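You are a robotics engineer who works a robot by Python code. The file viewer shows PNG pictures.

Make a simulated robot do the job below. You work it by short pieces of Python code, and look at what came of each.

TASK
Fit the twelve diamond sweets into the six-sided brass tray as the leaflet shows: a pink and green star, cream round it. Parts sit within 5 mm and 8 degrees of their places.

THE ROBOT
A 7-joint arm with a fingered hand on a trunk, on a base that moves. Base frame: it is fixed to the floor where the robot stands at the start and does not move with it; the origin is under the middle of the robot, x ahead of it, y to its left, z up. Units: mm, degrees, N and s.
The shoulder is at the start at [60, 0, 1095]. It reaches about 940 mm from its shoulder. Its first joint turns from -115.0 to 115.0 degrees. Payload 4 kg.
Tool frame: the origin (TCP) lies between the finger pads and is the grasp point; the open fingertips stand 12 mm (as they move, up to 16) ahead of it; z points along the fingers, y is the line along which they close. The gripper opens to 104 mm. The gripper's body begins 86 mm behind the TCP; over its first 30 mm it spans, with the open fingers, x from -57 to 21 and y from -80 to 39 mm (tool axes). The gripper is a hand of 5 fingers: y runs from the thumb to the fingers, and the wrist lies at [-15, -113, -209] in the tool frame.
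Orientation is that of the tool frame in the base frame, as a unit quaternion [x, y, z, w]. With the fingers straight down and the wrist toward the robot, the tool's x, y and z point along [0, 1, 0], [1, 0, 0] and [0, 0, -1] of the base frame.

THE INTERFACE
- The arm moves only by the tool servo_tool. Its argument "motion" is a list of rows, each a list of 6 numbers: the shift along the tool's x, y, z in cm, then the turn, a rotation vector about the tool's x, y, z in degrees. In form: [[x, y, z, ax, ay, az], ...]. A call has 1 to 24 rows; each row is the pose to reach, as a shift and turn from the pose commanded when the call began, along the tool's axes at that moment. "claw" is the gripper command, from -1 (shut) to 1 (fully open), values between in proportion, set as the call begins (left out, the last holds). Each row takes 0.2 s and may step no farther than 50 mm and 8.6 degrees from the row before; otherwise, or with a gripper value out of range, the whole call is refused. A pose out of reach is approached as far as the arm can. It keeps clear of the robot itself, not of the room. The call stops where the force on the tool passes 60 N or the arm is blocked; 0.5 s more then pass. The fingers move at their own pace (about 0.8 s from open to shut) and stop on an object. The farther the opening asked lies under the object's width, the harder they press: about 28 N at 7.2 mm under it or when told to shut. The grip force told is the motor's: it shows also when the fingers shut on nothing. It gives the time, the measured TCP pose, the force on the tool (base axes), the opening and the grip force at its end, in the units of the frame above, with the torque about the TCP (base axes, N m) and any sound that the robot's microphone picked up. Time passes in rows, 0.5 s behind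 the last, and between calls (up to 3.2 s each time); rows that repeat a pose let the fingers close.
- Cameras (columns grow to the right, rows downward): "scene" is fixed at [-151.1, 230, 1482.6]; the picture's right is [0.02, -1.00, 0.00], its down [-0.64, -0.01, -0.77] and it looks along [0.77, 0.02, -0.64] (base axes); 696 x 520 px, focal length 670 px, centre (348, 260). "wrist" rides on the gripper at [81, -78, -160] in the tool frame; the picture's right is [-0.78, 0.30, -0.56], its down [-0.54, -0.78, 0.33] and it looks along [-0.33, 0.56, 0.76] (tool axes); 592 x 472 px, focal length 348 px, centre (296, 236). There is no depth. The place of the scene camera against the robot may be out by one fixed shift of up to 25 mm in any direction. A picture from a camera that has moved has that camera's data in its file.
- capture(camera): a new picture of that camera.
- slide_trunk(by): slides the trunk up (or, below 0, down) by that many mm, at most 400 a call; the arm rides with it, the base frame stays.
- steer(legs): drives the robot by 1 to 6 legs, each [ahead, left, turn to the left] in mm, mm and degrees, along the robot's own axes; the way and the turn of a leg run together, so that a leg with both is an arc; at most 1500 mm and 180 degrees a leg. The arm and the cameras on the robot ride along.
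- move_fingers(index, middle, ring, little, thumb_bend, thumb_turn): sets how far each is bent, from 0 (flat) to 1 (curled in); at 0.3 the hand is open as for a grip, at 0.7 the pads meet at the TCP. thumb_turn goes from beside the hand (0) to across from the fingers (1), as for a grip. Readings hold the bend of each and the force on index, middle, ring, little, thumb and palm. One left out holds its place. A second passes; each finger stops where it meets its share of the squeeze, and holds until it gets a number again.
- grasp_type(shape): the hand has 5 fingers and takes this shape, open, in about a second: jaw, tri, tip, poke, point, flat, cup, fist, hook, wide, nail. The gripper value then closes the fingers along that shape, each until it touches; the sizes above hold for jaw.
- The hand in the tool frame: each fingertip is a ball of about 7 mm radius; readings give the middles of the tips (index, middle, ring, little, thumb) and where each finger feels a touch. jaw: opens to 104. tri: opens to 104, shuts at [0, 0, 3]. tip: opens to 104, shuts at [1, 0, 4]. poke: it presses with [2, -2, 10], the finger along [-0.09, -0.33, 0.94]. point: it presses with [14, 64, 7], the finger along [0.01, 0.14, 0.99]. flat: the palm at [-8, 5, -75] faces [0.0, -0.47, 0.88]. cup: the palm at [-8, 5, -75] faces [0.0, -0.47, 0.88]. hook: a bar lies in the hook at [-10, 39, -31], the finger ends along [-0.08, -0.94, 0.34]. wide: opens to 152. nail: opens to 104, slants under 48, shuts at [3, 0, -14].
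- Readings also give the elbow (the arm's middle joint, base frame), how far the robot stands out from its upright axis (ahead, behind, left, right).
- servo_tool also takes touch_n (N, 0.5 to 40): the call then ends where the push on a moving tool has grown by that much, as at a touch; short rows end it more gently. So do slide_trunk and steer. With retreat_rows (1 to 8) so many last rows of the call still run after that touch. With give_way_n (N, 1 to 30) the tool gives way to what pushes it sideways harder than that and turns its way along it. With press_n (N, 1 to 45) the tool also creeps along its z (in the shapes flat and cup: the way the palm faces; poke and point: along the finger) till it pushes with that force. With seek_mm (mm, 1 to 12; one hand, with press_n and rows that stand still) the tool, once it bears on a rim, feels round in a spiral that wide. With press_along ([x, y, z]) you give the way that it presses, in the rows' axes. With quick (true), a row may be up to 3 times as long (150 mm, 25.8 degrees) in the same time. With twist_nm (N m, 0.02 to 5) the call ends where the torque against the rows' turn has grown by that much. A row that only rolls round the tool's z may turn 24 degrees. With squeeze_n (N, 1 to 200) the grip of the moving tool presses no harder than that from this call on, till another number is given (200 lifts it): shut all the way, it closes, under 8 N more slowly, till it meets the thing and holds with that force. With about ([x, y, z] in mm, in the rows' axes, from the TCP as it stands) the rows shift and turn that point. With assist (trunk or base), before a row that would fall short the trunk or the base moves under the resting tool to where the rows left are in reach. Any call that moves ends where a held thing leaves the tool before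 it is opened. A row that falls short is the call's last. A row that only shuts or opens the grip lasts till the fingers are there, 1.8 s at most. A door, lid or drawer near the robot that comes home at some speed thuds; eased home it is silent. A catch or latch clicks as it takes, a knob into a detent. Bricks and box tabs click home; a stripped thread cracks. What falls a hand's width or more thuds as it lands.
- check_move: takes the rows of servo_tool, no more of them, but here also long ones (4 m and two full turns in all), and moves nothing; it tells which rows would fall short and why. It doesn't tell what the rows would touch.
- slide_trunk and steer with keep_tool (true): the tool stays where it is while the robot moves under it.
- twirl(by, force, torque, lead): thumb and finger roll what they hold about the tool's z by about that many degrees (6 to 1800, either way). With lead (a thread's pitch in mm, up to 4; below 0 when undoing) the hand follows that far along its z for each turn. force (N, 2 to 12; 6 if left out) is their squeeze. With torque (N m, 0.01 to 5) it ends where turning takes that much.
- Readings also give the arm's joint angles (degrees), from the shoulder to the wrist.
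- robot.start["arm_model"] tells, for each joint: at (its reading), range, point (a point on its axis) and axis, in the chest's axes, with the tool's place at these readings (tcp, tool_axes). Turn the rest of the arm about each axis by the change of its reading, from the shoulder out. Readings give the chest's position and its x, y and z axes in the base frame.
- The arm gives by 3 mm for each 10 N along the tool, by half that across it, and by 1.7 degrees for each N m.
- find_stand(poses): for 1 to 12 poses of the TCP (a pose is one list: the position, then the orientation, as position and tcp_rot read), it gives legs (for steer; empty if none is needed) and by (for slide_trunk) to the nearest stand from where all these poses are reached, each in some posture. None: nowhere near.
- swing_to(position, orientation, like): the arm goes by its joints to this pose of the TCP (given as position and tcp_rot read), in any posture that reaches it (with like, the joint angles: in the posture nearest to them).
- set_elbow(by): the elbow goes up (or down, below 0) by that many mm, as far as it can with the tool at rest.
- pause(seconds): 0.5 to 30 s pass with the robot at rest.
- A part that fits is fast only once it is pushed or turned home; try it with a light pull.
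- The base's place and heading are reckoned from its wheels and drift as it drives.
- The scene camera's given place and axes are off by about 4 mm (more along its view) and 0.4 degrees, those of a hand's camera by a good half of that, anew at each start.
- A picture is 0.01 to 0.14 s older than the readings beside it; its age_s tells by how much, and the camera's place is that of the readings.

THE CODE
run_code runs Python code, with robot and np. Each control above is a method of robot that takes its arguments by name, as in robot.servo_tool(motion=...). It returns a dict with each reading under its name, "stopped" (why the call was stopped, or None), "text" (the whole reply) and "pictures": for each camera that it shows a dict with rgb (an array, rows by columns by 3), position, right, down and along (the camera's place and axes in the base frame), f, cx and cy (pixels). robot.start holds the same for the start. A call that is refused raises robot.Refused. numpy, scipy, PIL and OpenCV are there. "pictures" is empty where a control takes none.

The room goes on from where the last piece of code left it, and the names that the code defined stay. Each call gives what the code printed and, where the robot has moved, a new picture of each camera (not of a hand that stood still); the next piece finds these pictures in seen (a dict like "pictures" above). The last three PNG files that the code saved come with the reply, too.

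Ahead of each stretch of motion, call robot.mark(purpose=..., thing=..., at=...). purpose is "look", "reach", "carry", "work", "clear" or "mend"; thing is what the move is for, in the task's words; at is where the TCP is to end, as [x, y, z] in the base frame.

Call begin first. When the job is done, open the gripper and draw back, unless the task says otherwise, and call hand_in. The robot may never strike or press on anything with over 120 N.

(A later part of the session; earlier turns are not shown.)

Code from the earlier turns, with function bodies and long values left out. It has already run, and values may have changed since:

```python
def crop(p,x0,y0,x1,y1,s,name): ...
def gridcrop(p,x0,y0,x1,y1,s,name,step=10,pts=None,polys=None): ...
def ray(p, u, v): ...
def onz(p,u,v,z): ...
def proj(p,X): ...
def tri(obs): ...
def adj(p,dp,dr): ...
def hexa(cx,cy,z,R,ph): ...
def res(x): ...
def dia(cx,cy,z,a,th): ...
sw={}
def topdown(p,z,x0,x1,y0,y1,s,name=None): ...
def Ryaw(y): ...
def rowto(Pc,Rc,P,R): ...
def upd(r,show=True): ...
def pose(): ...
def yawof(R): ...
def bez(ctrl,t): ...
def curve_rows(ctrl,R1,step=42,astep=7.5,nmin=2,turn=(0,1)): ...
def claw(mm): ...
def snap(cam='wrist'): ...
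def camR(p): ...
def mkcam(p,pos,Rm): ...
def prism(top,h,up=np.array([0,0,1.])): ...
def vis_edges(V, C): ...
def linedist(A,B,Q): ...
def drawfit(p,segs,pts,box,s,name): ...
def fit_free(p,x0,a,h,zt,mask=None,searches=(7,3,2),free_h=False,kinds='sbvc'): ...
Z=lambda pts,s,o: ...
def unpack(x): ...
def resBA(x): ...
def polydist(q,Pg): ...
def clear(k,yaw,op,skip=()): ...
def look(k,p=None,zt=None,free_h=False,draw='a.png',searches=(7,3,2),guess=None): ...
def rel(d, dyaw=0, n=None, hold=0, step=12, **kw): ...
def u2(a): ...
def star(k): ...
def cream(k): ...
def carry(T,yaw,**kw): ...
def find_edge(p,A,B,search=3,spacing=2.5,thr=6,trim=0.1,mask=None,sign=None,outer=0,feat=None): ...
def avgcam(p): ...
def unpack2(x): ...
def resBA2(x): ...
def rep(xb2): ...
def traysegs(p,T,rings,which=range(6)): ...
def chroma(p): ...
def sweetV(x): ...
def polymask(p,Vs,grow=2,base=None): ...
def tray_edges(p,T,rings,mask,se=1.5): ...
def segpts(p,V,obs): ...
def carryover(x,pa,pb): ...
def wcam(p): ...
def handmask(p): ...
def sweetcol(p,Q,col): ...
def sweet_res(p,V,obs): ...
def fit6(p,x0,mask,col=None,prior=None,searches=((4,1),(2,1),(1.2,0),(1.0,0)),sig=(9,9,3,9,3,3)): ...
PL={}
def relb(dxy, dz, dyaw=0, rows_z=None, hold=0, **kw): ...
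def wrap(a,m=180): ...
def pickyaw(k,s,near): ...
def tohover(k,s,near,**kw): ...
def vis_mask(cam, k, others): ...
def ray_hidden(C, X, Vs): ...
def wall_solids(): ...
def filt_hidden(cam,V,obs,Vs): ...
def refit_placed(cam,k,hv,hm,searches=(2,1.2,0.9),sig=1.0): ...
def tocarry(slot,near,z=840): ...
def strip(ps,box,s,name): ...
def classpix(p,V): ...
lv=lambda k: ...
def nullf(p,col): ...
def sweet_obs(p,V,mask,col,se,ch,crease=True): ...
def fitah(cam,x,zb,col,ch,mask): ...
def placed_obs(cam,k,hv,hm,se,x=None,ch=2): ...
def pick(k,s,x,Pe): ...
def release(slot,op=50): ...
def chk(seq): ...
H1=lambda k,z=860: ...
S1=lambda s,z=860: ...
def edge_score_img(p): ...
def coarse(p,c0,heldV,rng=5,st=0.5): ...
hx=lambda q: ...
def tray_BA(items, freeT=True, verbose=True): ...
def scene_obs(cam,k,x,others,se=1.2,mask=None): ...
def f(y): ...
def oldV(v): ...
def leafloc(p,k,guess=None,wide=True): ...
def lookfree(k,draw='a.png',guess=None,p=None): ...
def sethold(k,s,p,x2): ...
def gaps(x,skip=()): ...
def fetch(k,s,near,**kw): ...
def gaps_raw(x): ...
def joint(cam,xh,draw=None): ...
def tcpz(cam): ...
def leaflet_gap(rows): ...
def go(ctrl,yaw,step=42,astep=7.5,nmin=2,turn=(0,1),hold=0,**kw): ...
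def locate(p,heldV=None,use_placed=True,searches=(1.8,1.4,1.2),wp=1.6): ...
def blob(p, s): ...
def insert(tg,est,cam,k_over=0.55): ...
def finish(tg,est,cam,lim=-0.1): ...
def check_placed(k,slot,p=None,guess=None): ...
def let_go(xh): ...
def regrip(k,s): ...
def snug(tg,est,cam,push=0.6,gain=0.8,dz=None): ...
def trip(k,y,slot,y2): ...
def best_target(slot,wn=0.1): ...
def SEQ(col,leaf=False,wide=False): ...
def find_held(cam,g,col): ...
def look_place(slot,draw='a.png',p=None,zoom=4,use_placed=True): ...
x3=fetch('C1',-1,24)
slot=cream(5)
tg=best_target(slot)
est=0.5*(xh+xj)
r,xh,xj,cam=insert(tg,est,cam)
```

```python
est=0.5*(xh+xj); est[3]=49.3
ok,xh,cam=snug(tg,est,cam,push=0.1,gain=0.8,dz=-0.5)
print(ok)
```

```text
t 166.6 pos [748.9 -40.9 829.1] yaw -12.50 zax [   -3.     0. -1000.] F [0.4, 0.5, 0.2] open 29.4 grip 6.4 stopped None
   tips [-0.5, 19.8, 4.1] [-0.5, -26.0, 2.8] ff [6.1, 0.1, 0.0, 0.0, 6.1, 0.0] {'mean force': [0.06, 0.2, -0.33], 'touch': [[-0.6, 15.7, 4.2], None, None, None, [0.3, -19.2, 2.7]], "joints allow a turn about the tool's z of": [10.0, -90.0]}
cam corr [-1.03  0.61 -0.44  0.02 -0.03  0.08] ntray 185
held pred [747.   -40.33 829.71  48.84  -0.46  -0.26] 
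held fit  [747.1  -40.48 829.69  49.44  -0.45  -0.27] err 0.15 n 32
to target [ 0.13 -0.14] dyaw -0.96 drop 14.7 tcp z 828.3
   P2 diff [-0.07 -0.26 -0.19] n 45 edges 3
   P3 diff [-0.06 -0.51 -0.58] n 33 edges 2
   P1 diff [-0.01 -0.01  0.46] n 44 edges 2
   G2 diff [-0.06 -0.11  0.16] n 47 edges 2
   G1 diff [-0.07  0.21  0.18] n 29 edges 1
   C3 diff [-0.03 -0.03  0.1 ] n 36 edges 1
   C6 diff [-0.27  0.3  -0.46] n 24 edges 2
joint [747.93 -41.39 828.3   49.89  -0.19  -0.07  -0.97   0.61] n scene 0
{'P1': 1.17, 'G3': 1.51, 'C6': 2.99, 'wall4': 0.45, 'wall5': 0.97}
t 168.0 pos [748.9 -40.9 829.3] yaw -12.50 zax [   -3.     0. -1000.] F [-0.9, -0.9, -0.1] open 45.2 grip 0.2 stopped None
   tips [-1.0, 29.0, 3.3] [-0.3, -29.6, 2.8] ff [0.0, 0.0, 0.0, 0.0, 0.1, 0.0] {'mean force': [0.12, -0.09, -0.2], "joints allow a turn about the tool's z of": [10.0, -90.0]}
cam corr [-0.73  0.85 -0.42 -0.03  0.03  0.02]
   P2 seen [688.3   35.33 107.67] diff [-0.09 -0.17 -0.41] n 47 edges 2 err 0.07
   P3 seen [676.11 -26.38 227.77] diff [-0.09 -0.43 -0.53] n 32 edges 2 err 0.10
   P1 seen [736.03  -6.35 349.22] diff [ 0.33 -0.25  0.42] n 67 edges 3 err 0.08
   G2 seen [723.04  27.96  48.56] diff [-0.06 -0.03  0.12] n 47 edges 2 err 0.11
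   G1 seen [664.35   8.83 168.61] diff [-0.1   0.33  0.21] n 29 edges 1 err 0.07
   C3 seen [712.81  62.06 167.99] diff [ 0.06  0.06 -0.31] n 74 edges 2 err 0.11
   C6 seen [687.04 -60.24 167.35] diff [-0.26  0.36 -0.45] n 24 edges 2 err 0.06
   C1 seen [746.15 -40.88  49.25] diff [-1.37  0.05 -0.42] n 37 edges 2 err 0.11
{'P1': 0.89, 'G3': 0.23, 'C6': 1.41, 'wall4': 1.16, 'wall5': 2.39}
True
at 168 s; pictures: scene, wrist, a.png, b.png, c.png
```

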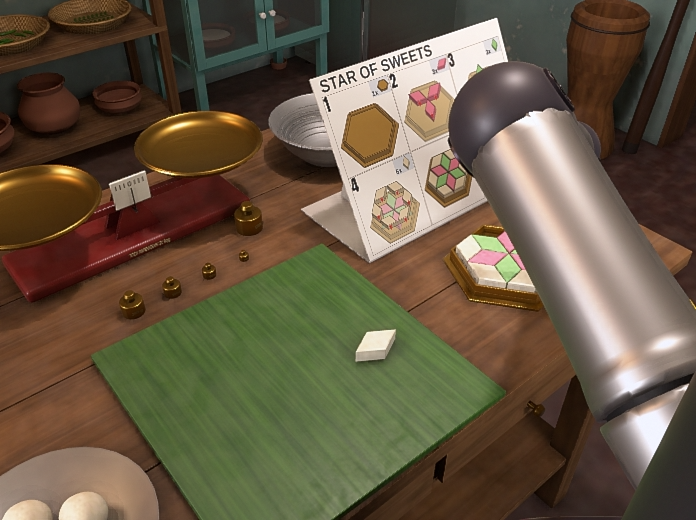

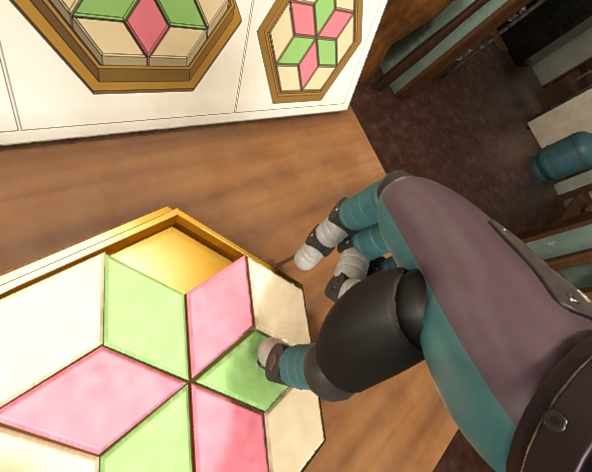

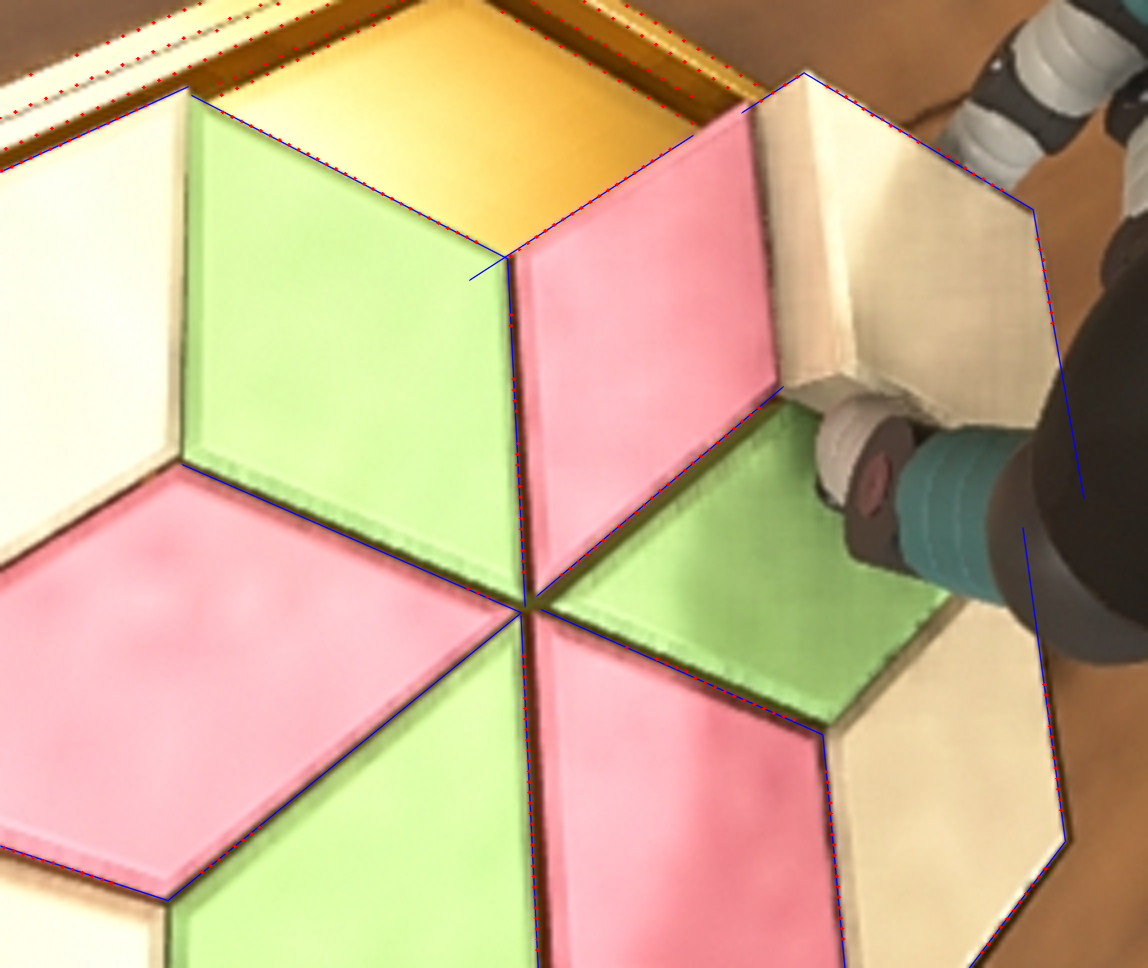

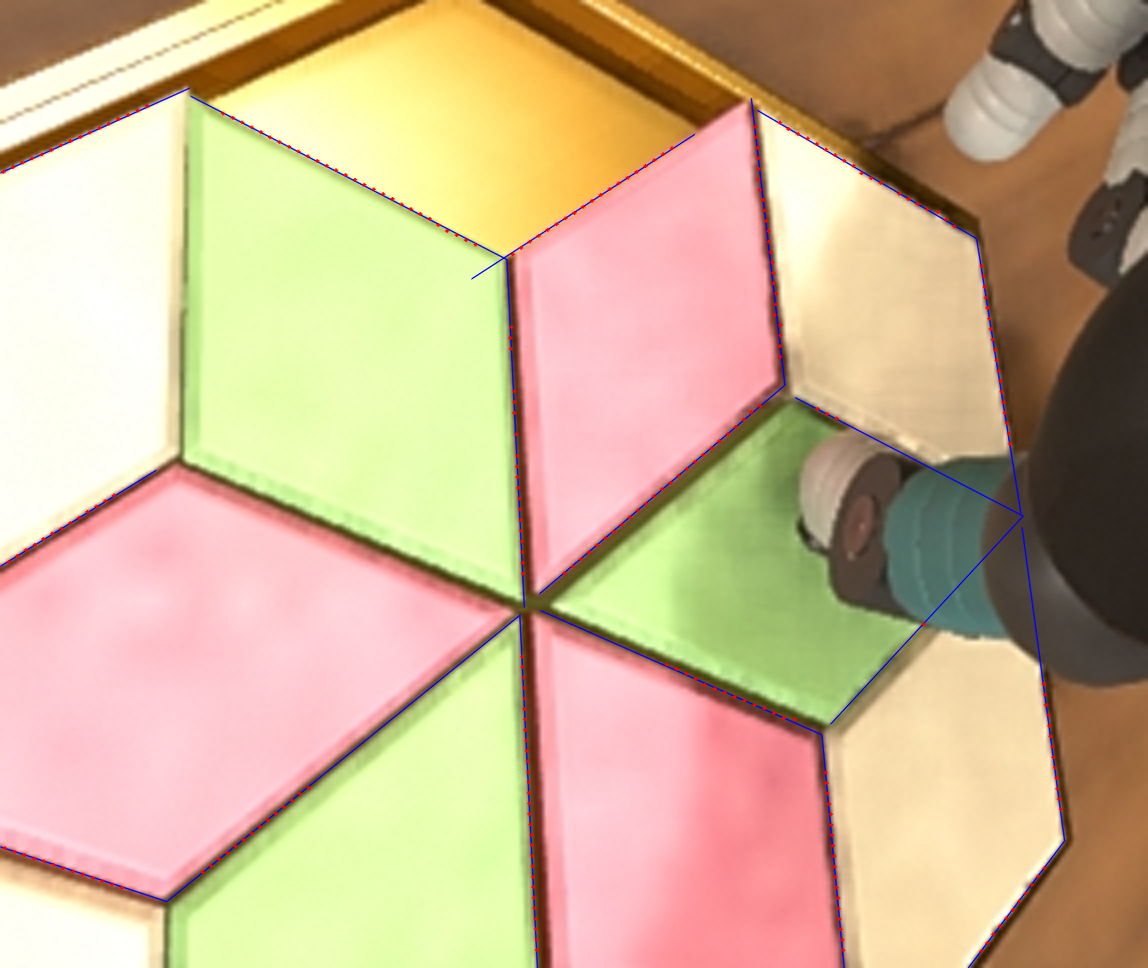

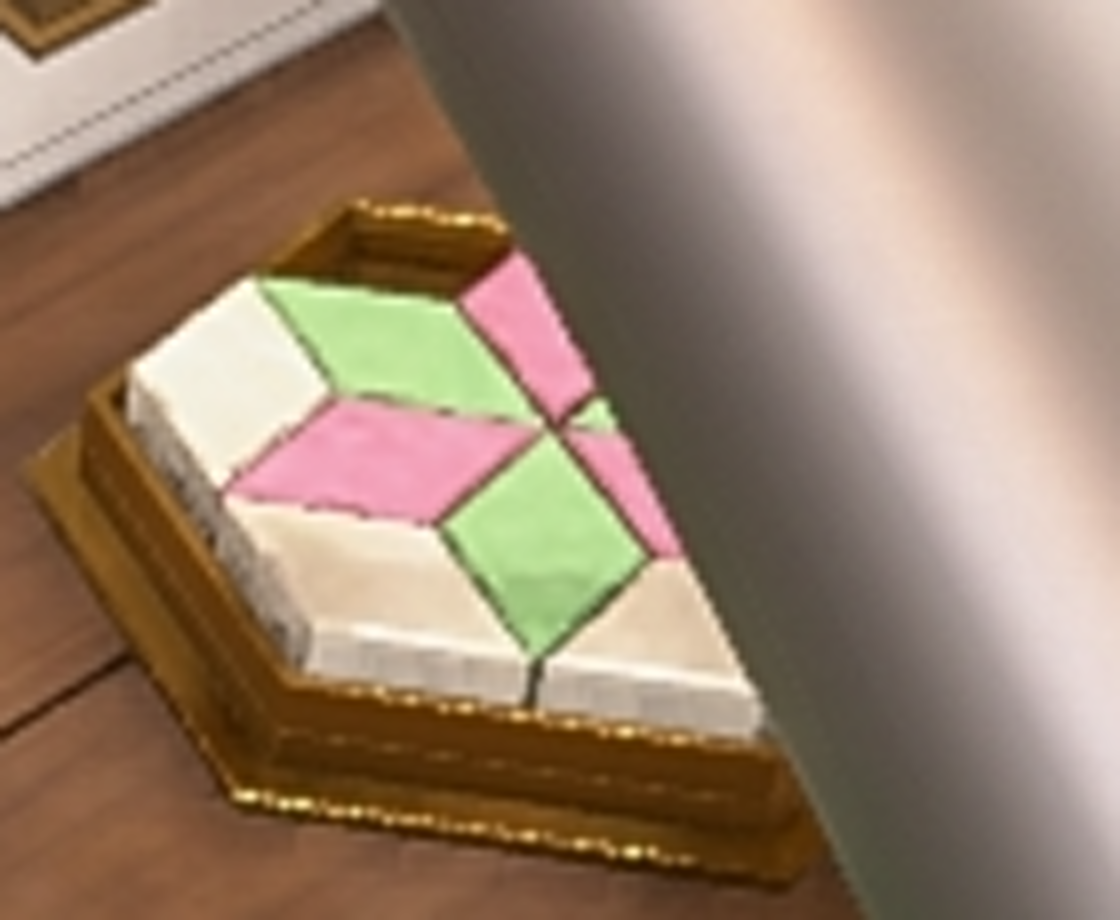

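```python
print(PL['C1'])
PL['P1'][:2]=[735.9,-6.25]; PL['P1'][3]=349.2
x3=fetch('C2',1,8)
print(x3)
```

```text
[746.15 -40.88 815.    49.25   0.     0.  ]
Traceback (most recent call last):
  File "code87", line 3, in <module>
    x3=fetch('C2',1,8)
  File "code53", line 4, in fetch
    r=tohover(k,s,near,claw=claw(50),**kw)
  File "code28", line 15, in tohover
    print(k,'yaw %.1f'%yaw,'clear',clear(k,yaw,50))
                                   ~~~~~^^^^^^^^^^
  File "code15", line 13, in clear
    return [min((round(polydist(c+s*e*(op/2+7.5),dia(*sw[j][:2],0,A_,sw[j][2]))-7.5,1),j) for j in sw if j!=k and j not in skip) for s in(1,-1)]
            ~~~^^^^^^^^^^^^^^^^^^^^^^^^^^^^^^^^^^^^^^^^^^^^^^^^^^^^^^^^^^^^^^^^^^^^^^^^^^^^^^^^^^^^^^^^^^^^^^^^^^^^^^^^^^^^^^^^^
ValueError: min() iterable argument is empty
at 168 s; pictures: none, as the robot has not moved
```

```python
print(sw)
_clear=clear
def clear(*a,**k):
    try: return _clear(*a,**k)
    except ValueError: return [(99.0,'none'),(99.0,'none')]
x3=fetch('C2',1,8)
print(x3)
```

```text
{'C2': array([508.07, 212.82, -51.59])}
C2 yaw 8.4 clear [(99.0, 'none'), (99.0, 'none')]
t 171.2 pos [508.4 213.2 838.7] yaw 8.28 zax [    4.    -1. -1000.] F [-0.4, -0.2, -0.2] open 48.9 grip 0.2 stopped None
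   tips [-0.5, 30.6, 4.7] [-0.3, -33.1, 2.8] ff [0.0, 0.1, 0.0, 0.1, 0.1, 0.1] {"joints allow a turn about the tool's z of": [180.0, -360.0]}
   joints [-62.8, 50.4, -42.4, 113.4, -51.7, -14.9, 88.1] rows 13 leaflet gap 113
C2 fit [509.17 213.72 -52.12] err 0.18 n 100 moved [ 1.1   0.91 -0.52] cam [-0.01 -0.01  0.51] sd 0.60 ['C2'] TCP [509.01 213.49 838.99] in tool [ 0.25  0.09 25.69]
descent [  0.9    0.04 -26.39] dyaw -0.1
t 172.6 pos [509.9 212.9 812. ] yaw 8.28 zax [    4.    -1. -1000.] F [0.4, 0.0, -0.6] open 48.9 grip 0.1 stopped None
   tips [-0.5, 30.6, 4.7] [-0.3, -33.1, 2.8] ff [0.0, 0.0, 0.0, 0.1, 0.1, 0.0] {"joints allow a turn about the tool's z of": [180.0, -360.0]}
C2 fit [508.29 212.9  -51.98] err 0.16 n 93 moved [ 0.22  0.08 -0.39] cam [0.01 0.01 0.55] sd 0.60 ['C2'] TCP [509.73 213.55 812.28] in tool [-0.44 -1.51 -1.02]
t 174.1 pos [509.7 212.5 811.5] yaw 8.28 zax [    4.    -1. -1000.] F [0.0, -0.5, -0.2] open 32.6 grip 6.2 stopped None
   tips [0.4, 23.3, 4.3] [0.2, -23.3, 3.5] ff [5.1, 0.1, 0.1, 0.1, 5.1, 0.1] {'mean force': [-0.24, -0.08, 0.13], 'touch': [[-0.3, 17.4, 3.8], None, None, None, [0.0, -16.9, 3.1]], "joints allow a turn about the tool's z of": [180.0, -360.0]}
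C2 fit [510.33 213.86 -51.49] err 0.22 n 77 moved [2.25 1.04 0.1 ] cam [-0.02 -0.01  0.33] sd 0.60 ['C2'] TCP [509.35 213.84 811.76] in tool [-0.12  0.98 -1.53]
   rel yaw 0.23
[510.33 213.86 813.3  -51.49   0.     0.  ]
at 174 s; pictures: scene, wrist, a.png
```

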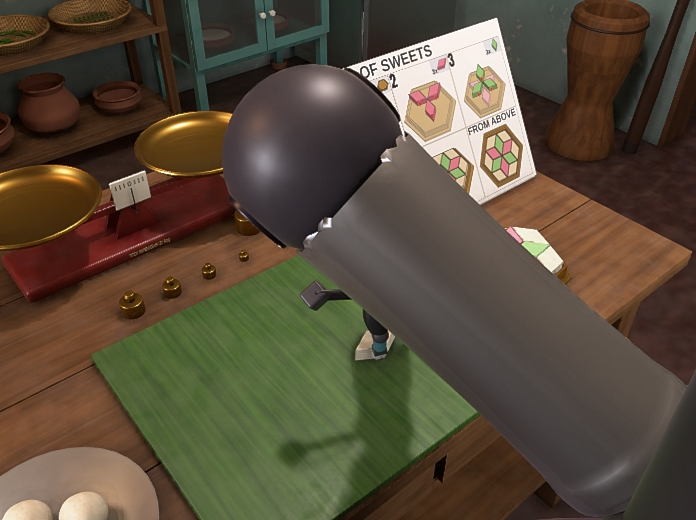

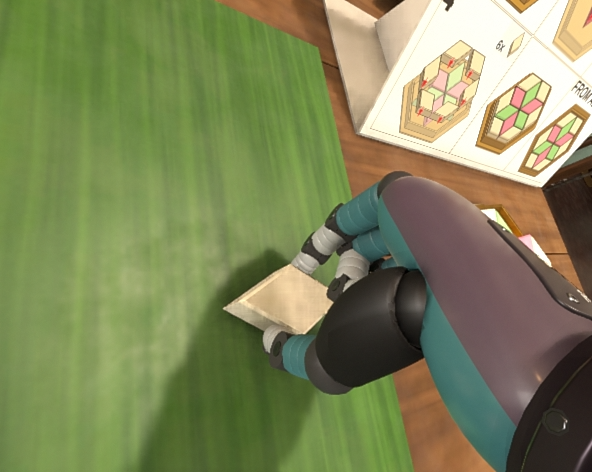

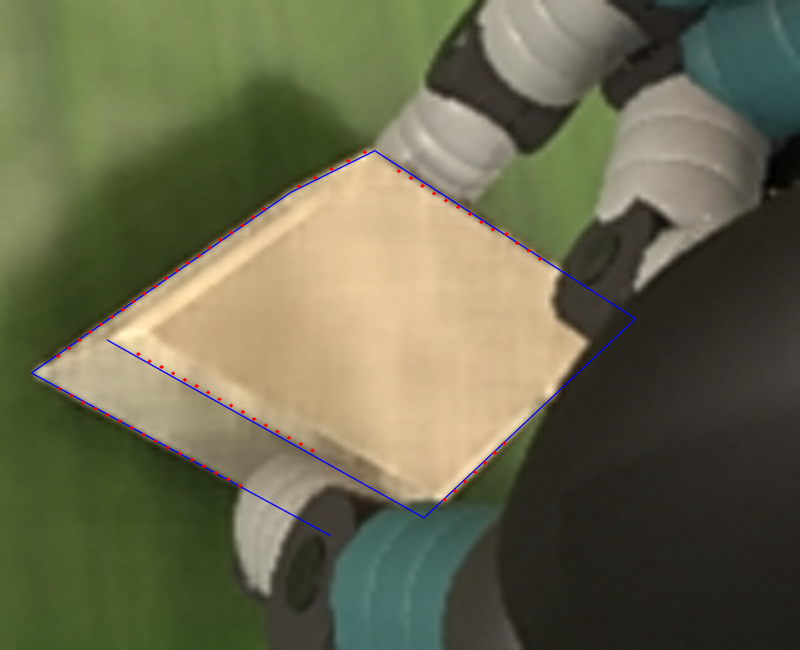

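```python
slot=cream(0); tg=best_target(slot); print(tg,gaps(tg))
r=tocarry(tg,-11.5,z=843)
xh,cam,p=look_place(tg,draw='b.png'); xj=joint(cam,xh,'c.png')
print(xh,xj)
```

```text
[759.37  21.35 108.47] {'P1': 0.68, 'G2': 1.68, 'C3': 1.06, 'C1': 2.61, 'wall0': 0.98, 'wall5': 2.02}
t 177.8 pos [756.7  22.5 840.4] yaw -12.09 zax [    2.     1. -1000.] F [0.1, -0.5, -0.6] open 33.2 grip 5.9 stopped None
   tips [0.4, 23.3, 4.3] [0.2, -23.3, 3.5] ff [4.9, 0.0, 0.0, 0.1, 4.8, 0.0] {'touch': [[0.2, 17.9, 3.7], None, None, None, [0.1, -17.3, 3.1]], "joints allow a turn about the tool's z of": [80.0, -90.0]}
   joints [5.7, 61.9, 16.0, 67.4, -57.3, 23.4, 57.5] rows 12 leaflet gap 72
cam corr [-0.58  0.27 -0.07  0.08 -0.03  0.02] ntray 187
held pred [757.12  22.15 842.44 -71.99   0.15  -0.14] 
held fit  [756.99  22.66 842.19 -72.13   0.38  -0.11] err 0.13 n 61
to target [ 2.38 -1.32] dyaw 0.59 drop 27.2 tcp z 840.5
   P2 diff [-0.02 -0.07 -0.03] n 31 edges 2
   P3 diff [ 0.06 -0.01  0.43] n 9 edges 1
   P1 diff [0.13 0.15 0.55] n 9 edges 1
   G2 diff [-0.44 -0.97  0.08] n 30 edges 2
   C3 diff [-0.62  0.89 -0.1 ] n 50 edges 2
joint [757.03  22.56 842.12 -71.91   0.71  -0.1   -0.74   0.2 ] n scene 31
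[756.99  22.66 842.19 -72.13   0.38  -0.11] [757.03  22.56 842.12 -71.91   0.71  -0.1 ]
at 178 s; pictures: scene, wrist, b.png, c.png
```

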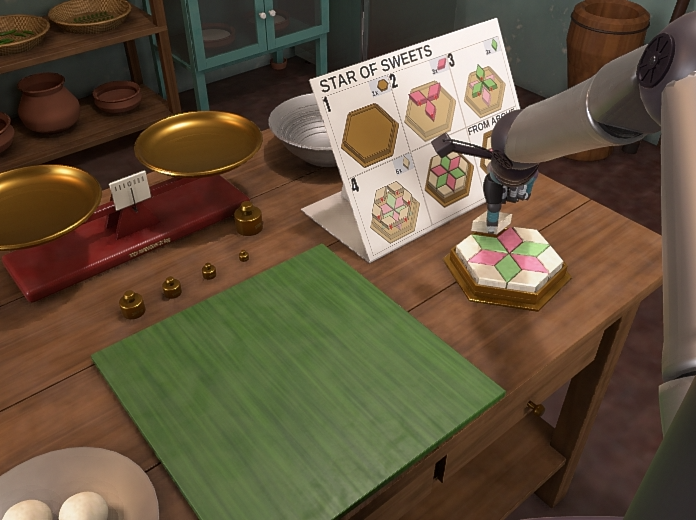

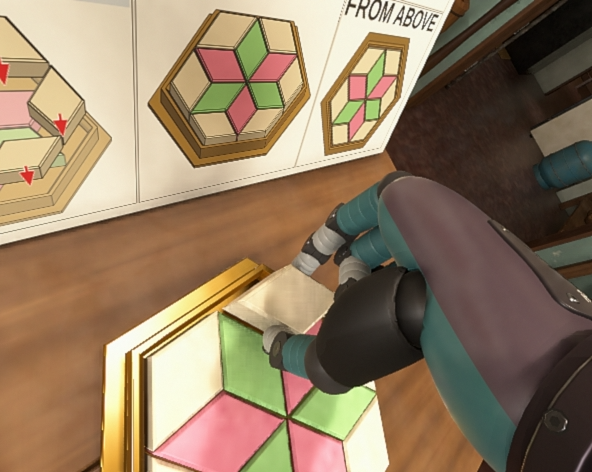

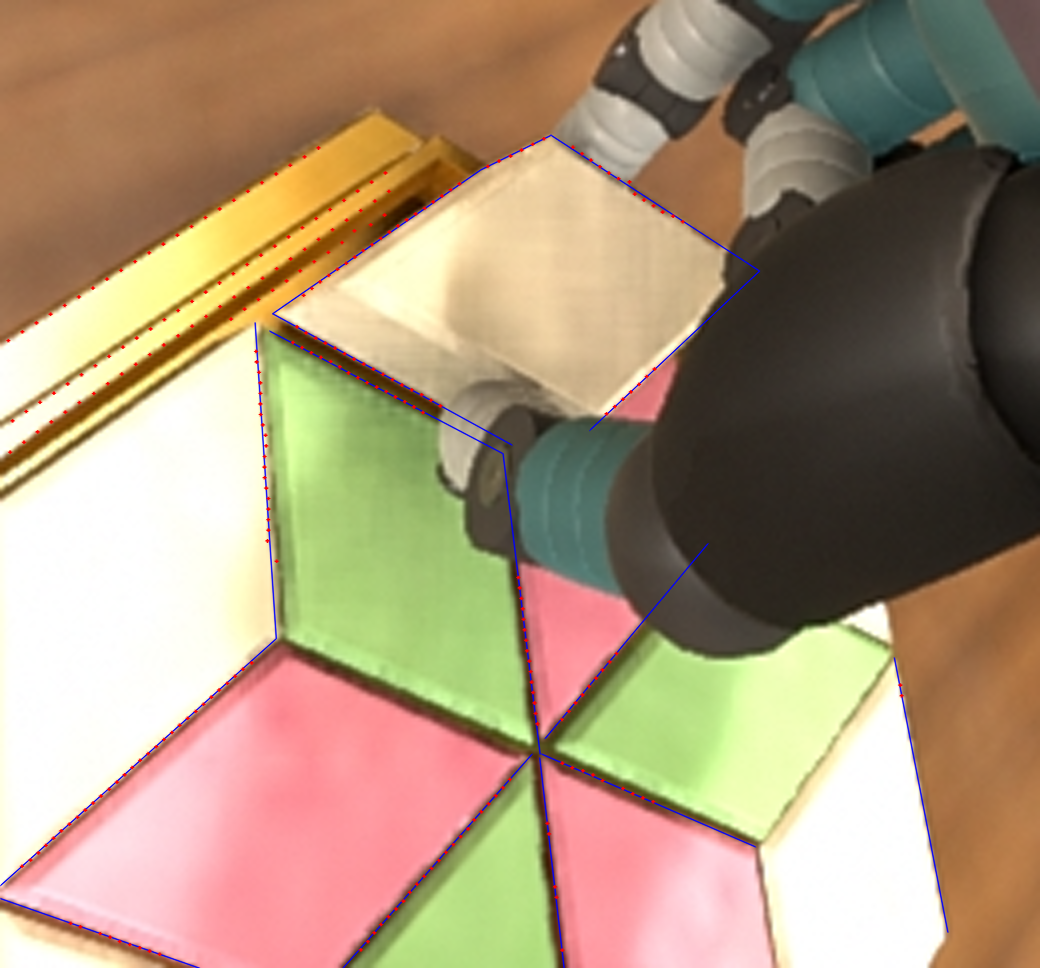

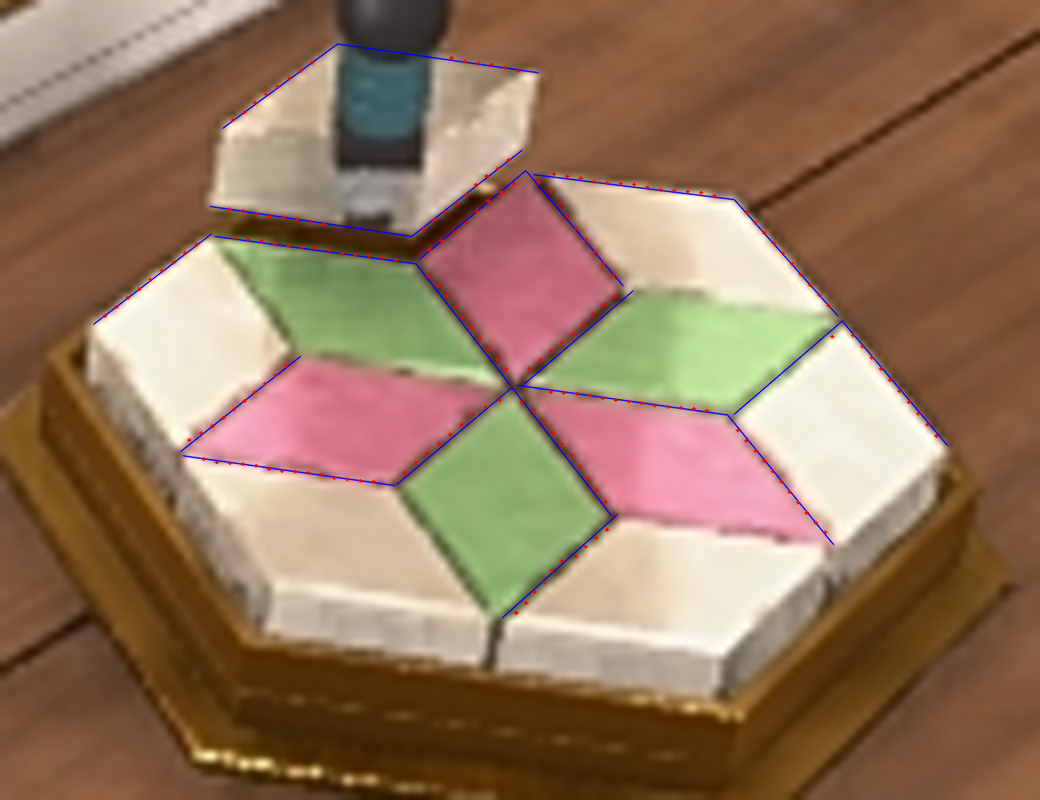

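```python
xh,cam,p=look_place(tg,draw='b.png'); xj=joint(cam,xh,'c.png')
print(pose()); print(xh,xj)
print({k:v for k,v in r.items() if k not in('pictures','text')})
print(r['text'])
```

```text
cam corr [-0.55  0.56  0.13  0.01 -0.03  0.03] ntray 185
held pred [757.17  22.26 842.76 -71.98   0.08  -0.14] 
held fit  [757.04  22.76 842.51 -72.02   0.31  -0.13] err 0.11 n 62
to target [ 2.33 -1.41] dyaw 0.49 drop 27.5 tcp z 840.7
   P2 diff [-0.01 -0.21  0.07] n 25 edges 2
   P3 diff [ 0.06 -0.44  0.48] n 16 edges 2
   P1 diff [0.1  0.12 0.7 ] n 9 edges 1
   G2 diff [-0.13  0.03 -0.01] n 14 edges 1
   C3 diff [ 0.05  0.05 -0.41] n 48 edges 2
   C6 diff [-0.11  0.42 -0.56] n 22 edges 1
joint [757.14  22.53 842.15 -71.82   0.67  -0.22  -0.71   0.26] n scene 31
(array([756.7,  22.5, 840.4]), array([[ 0.21,  0.98,  0.  ],
       [ 0.98, -0.21,  0.  ],
       [ 0.  ,  0.  , -1.  ]]))
[757.04  22.76 842.51 -72.02   0.31  -0.13] [757.14  22.53 842.15 -71.82   0.67  -0.22]
{'stopped': None, 'time_s': 177.8, 'position': [756.7, 22.5, 840.4], 'tcp_rot': [0.778, 0.629, 0.001, 0.0], 'wrist_force': [0.1, -0.5, -0.6], 'ft_torque': [0.02, 0.02, -0.02], 'opening': 33.2, 'gripper_force': 5.9, 'shape': 'tip', 'bend': [0.58, 1.0, 1.0, 1.0, 0.58, 1.0], 'finger forces': [4.9, 0.0, 0.0, 0.1, 4.8, 0.0], 'fingertips': [[0.4, 23.3, 4.3], [-9.6, -2.9, -58.8], [-24.8, -3.9, -66.0], [-37.1, -5.7, -71.8], [0.2, -23.3, 3.5]], 'touch': [[0.2, 17.9, 3.7], None, None, None, [0.1, -17.3, 3.1]], 'joint angles': [5.7, 61.9, 16.0, 67.4, -57.3, 23.4, 57.5], 'elbow': [363.9, -30.8, 1262.4], "joints allow a turn about the tool's z of": [80.0, -90.0], 'trunk travel left (down, up)': [-677.0, 313.0], 'robot x, y, heading': [-1.0, 3.0, 0.1], 'stands out': [806.0, 276.0, 276.0, 276.0], 'chest position': [2.3, 0.9, 1096.8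], 'chest axes': [[1.0, 0.0, -0.0023], [0.0, 1.0, -0.0006], [0.0023, 0.0006, 1.0]]}
time_s: 177.8
position: [756.7, 22.5, 840.4]
tcp_rot: [0.778, 0.629, 0.001, 0.0]
wrist_force: [0.1, -0.5, -0.6]
ft_torque: [0.02, 0.02, -0.02]
opening: 33.2
gripper_force: 5.9
shape: tip
bend: [0.58, 1.0, 1.0, 1.0, 0.58, 1.0]
finger forces: [4.9, 0.0, 0.0, 0.1, 4.8, 0.0]
fingertips: [[0.4, 23.3, 4.3], [-9.6, -2.9, -58.8], [-24.8, -3.9, -66.0], [-37.1, -5.7, -71.8], [0.2, -23.3, 3.5]]
touch: [[0.2, 17.9, 3.7], -, -, -, [0.1, -17.3, 3.1]]
joint angles: [5.7, 61.9, 16.0, 67.4, -57.3, 23.4, 57.5]
elbow: [363.9, -30.8, 1262.4]
joints allow a turn about the tool's z of: [80.0, -90.0]
trunk travel left (down, up): [-677.0, 313.0]
robot x, y, heading: [-1.0, 3.0, 0.1]
stands out: [806.0, 276.0, 276.0, 276.0]
chest position: [2.3, 0.9, 1096.8]
chest axes: [[1.0, 0.0, -0.0023], [0.0, 1.0, -0.0006], [0.0023, 0.0006, 1.0]]
at 178 s; pictures: b.png, c.png
```

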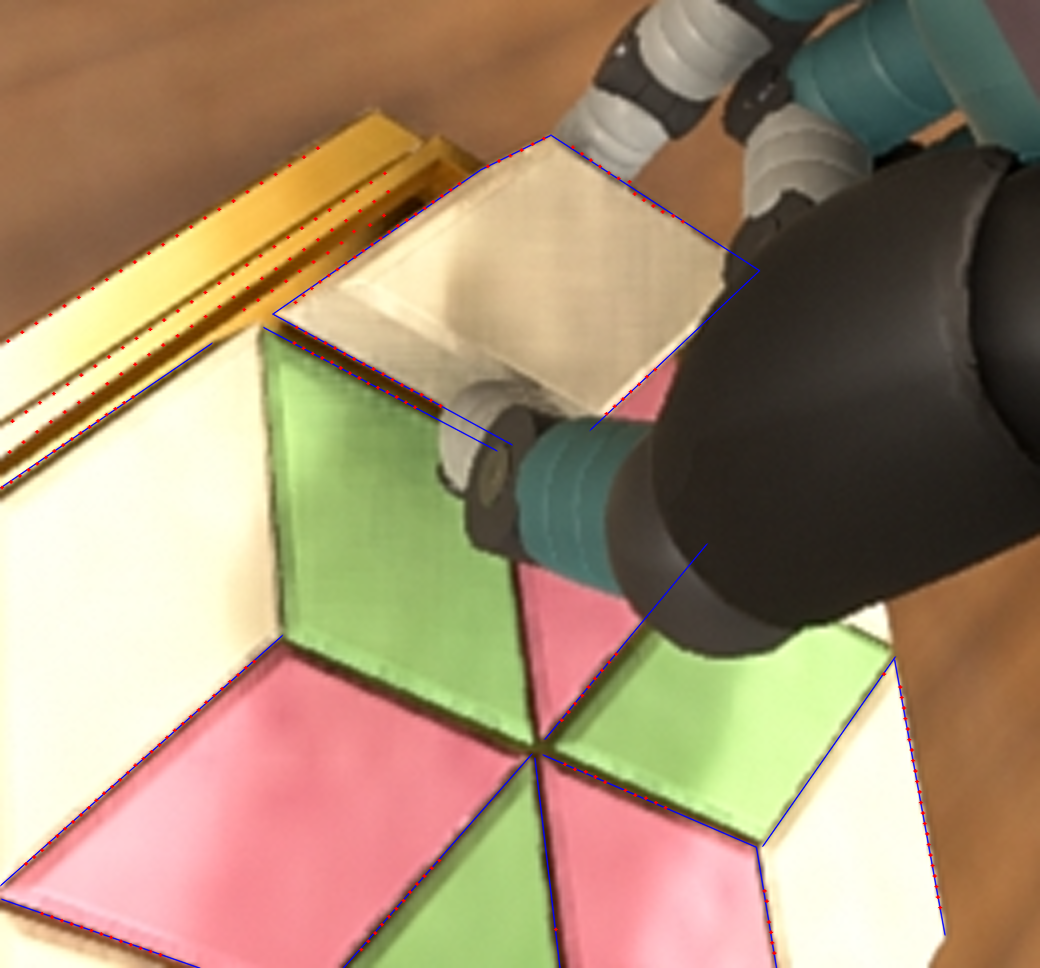

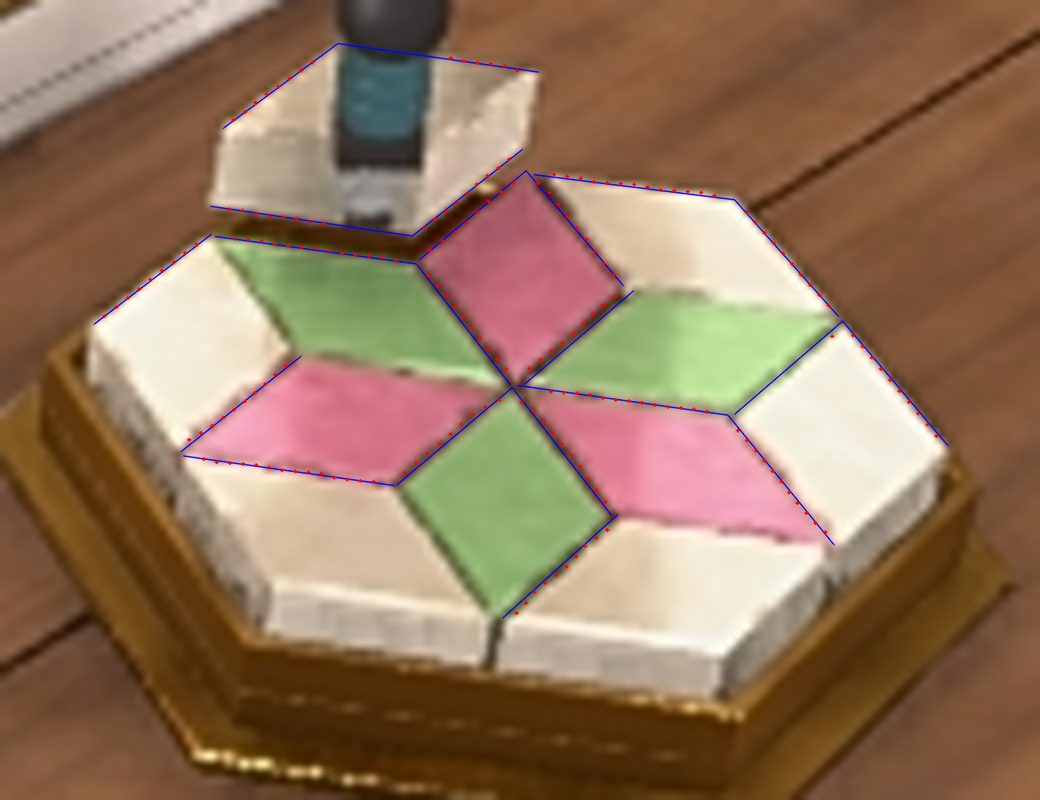

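```python
est=0.5*(xh+xj)
r,xh,xj,cam=insert(tg,est,cam)
```

```text
t 179.5 pos [759.2  20.4 831.1] yaw -11.61 zax [   -2.    -1. -1000.] F [-0.1, 0.9, -0.2] open 33.2 grip 5.8 stopped None
   tips [0.4, 23.3, 4.3] [0.2, -23.3, 3.5] ff [4.9, 0.0, 0.0, 0.0, 4.9, 0.2] {'mean force': [-0.38, -0.07, -0.48], 'touch': [[-0.5, 17.8, 4.5], None, None, None, [0.2, -17.2, 2.6]], "joints allow a turn about the tool's z of": [70.0, -90.0]}
cam corr [-1.05  0.7  -0.21 -0.01 -0.02  0.06] ntray 197
held pred [759.05  20.93 832.37 -71.4    0.36  -0.02] 
held fit  [758.84  20.99 832.35 -71.17   0.74  -0.05] err 0.15 n 44
to target [0.52 0.36] dyaw -0.37 drop 17.3 tcp z 830.8
   P2 diff [-0.03 -0.21 -0.02] n 10 edges 2
   P3 diff [ 0.36 -0.41  1.57] n 13 edges 2
   P1 diff [-0.05 -0.06  0.12] n 9 edges 1
   G2 diff [ 0.17 -0.8   0.16] n 12 edges 1
   C3 diff [-0.04  0.07 -0.42] n 47 edges 3
   C6 diff [-0.11  0.42 -0.5 ] n 23 edges 1
joint [759.09  20.68 832.17 -71.31   0.76  -0.14  -0.8    0.17] n scene 14
{'P1': 0.25, 'G2': 1.05, 'C3': 0.67, 'C1': 2.19, 'wall0': 1.53, 'wall5': 2.26} {'P1': 0.11, 'G2': 1.44, 'C3': 1.05, 'C1': 2.05, 'wall0': 1.62, 'wall5': 2.03}
at 180 s; pictures: scene, wrist, a.png, b.png
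```

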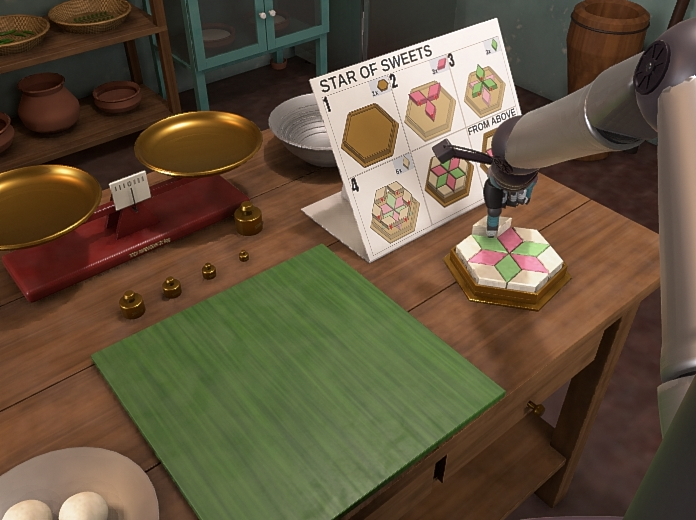

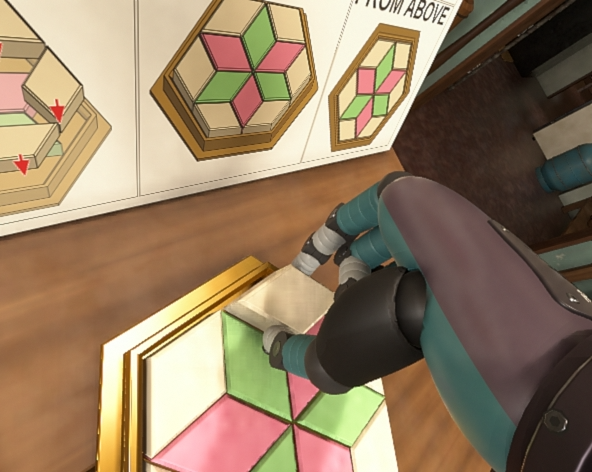

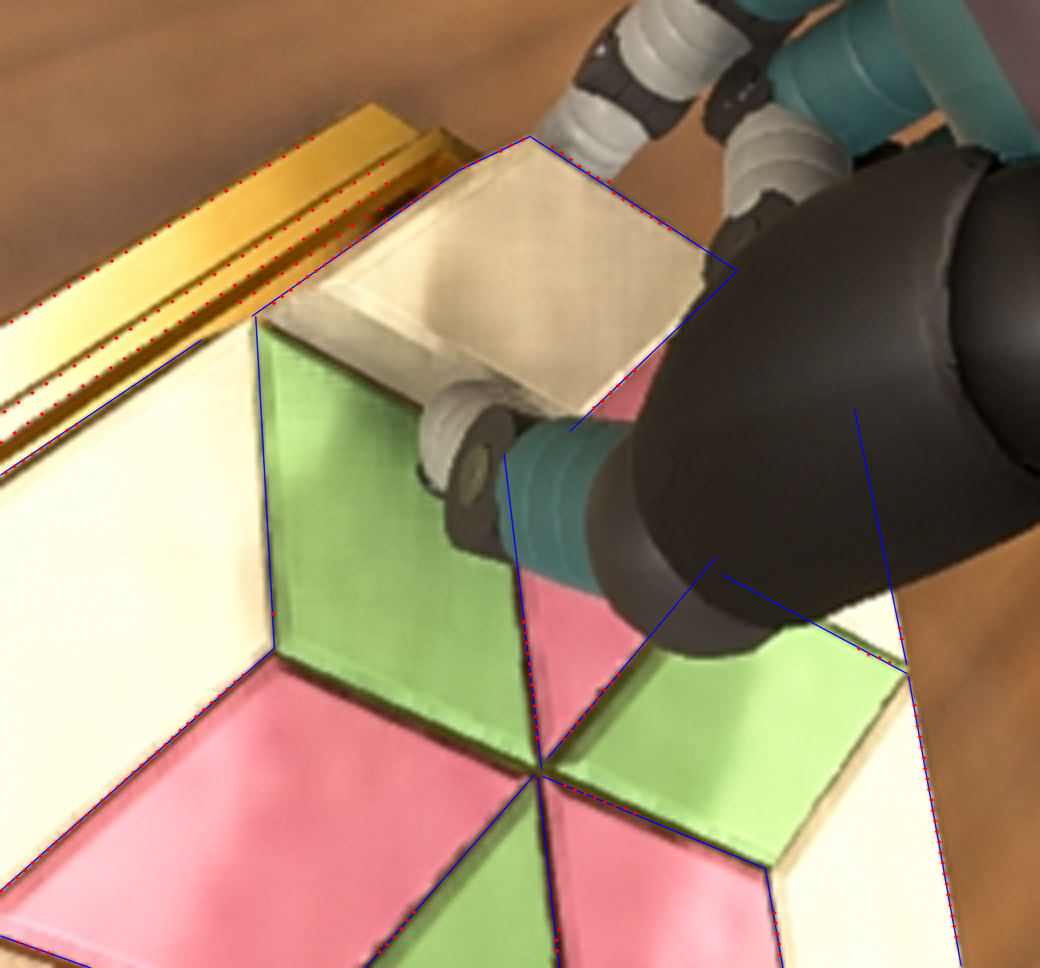

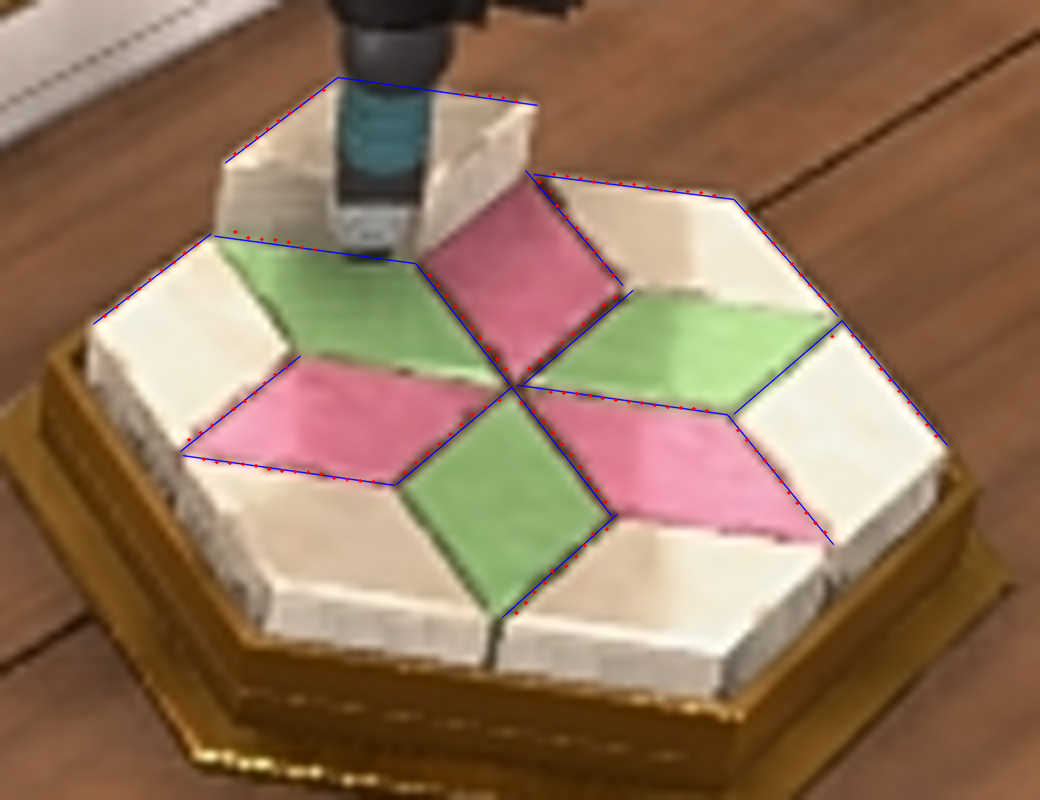

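```python
est=0.5*(xh+xj)
ok,xh,cam=snug(tg,est,cam,push=0.0,gain=0.6,dz=-1.8)
print(ok)
```

```text
t 180.5 pos [759.   21.8 829.2] yaw -12.09 zax [    0.     0. -1000.] F [-1.1, -0.1, -0.2] open 33.2 grip 5.8 stopped None
   tips [0.4, 23.3, 4.3] [0.2, -23.3, 3.5] ff [4.9, 0.0, 0.0, 0.0, 4.9, 0.0] {'mean force': [-0.19, 0.2, -0.48], 'touch': [[-0.1, 18.1, 3.8], None, None, None, [0.6, -16.5, 3.3]], "joints allow a turn about the tool's z of": [70.0, -90.0]}
cam corr [-1.16  0.64 -0.69 -0.01 -0.02  0.04] ntray 186
held pred [758.91  21.6  829.89 -71.72   0.67  -0.07] 
held fit  [758.81  21.66 829.85 -71.26   0.97  -0.05] err 0.21 n 42
to target [ 0.55 -0.31] dyaw -0.27 drop 14.9 tcp z 828.3
   P2 diff [-0.   -0.2   0.05] n 11 edges 2
   P3 diff [ 0.38 -0.4   1.58] n 20 edges 2
   P1 diff [0.04 0.05 0.22] n 9 edges 1
   G2 diff [ 0.15 -0.58  0.66] n 15 edges 1
   C3 diff [-0.08  0.08 -0.42] n 56 edges 3
   C6 diff [-0.11  0.44 -0.54] n 23 edges 1
joint [759.    21.51 829.94 -71.57   0.89   0.07  -0.74   0.18] n scene 15
{'P1': 0.62, 'G2': 1.13, 'C3': 0.5, 'C1': 2.55, 'wall0': 1.08, 'wall5': 2.45}
t 182.0 pos [759.   21.8 829.3] yaw -12.02 zax [    0.     0. -1000.] F [-0.1, -1.6, 0.2] open 44.3 grip 0.0 stopped None
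   tips [0.2, 29.5, 4.7] [-0.3, -30.0, 3.0] ff [0.0, 0.1, 0.1, 0.0, 0.1, 0.0] {'mean force': [0.04, -0.1, -0.24], "joints allow a turn about the tool's z of": [70.0, -90.0]}
cam corr [-1.24 -0.13 -2.56 -0.05  0.02  0.04]
   P2 seen [688.42  35.49 108.  ] diff [ 0.03 -0.01 -0.08] n 21 edges 2 err 0.04
   P3 seen [676.29 -25.97 229.84] diff [ 0.09 -0.02  1.54] n 19 edges 1 err 0.11
   G2 seen [722.75  27.34  48.05] diff [-0.36 -0.65 -0.39] n 29 edges 2 err 0.10
   C3 seen [712.79  62.05 168.54] diff [0.04 0.05 0.24] n 56 edges 2 err 0.10
   C2 seen [757.07  22.87 -71.47] diff [-1.84  1.28 -0.05] n 42 edges 3 err 0.14
{'P1': 0.36, 'G2': -0.91, 'C3': -1.53, 'C1': 3.85, 'wall0': 1.35}
True
at 182 s; pictures: scene, wrist, a.png, b.png, c.png
```

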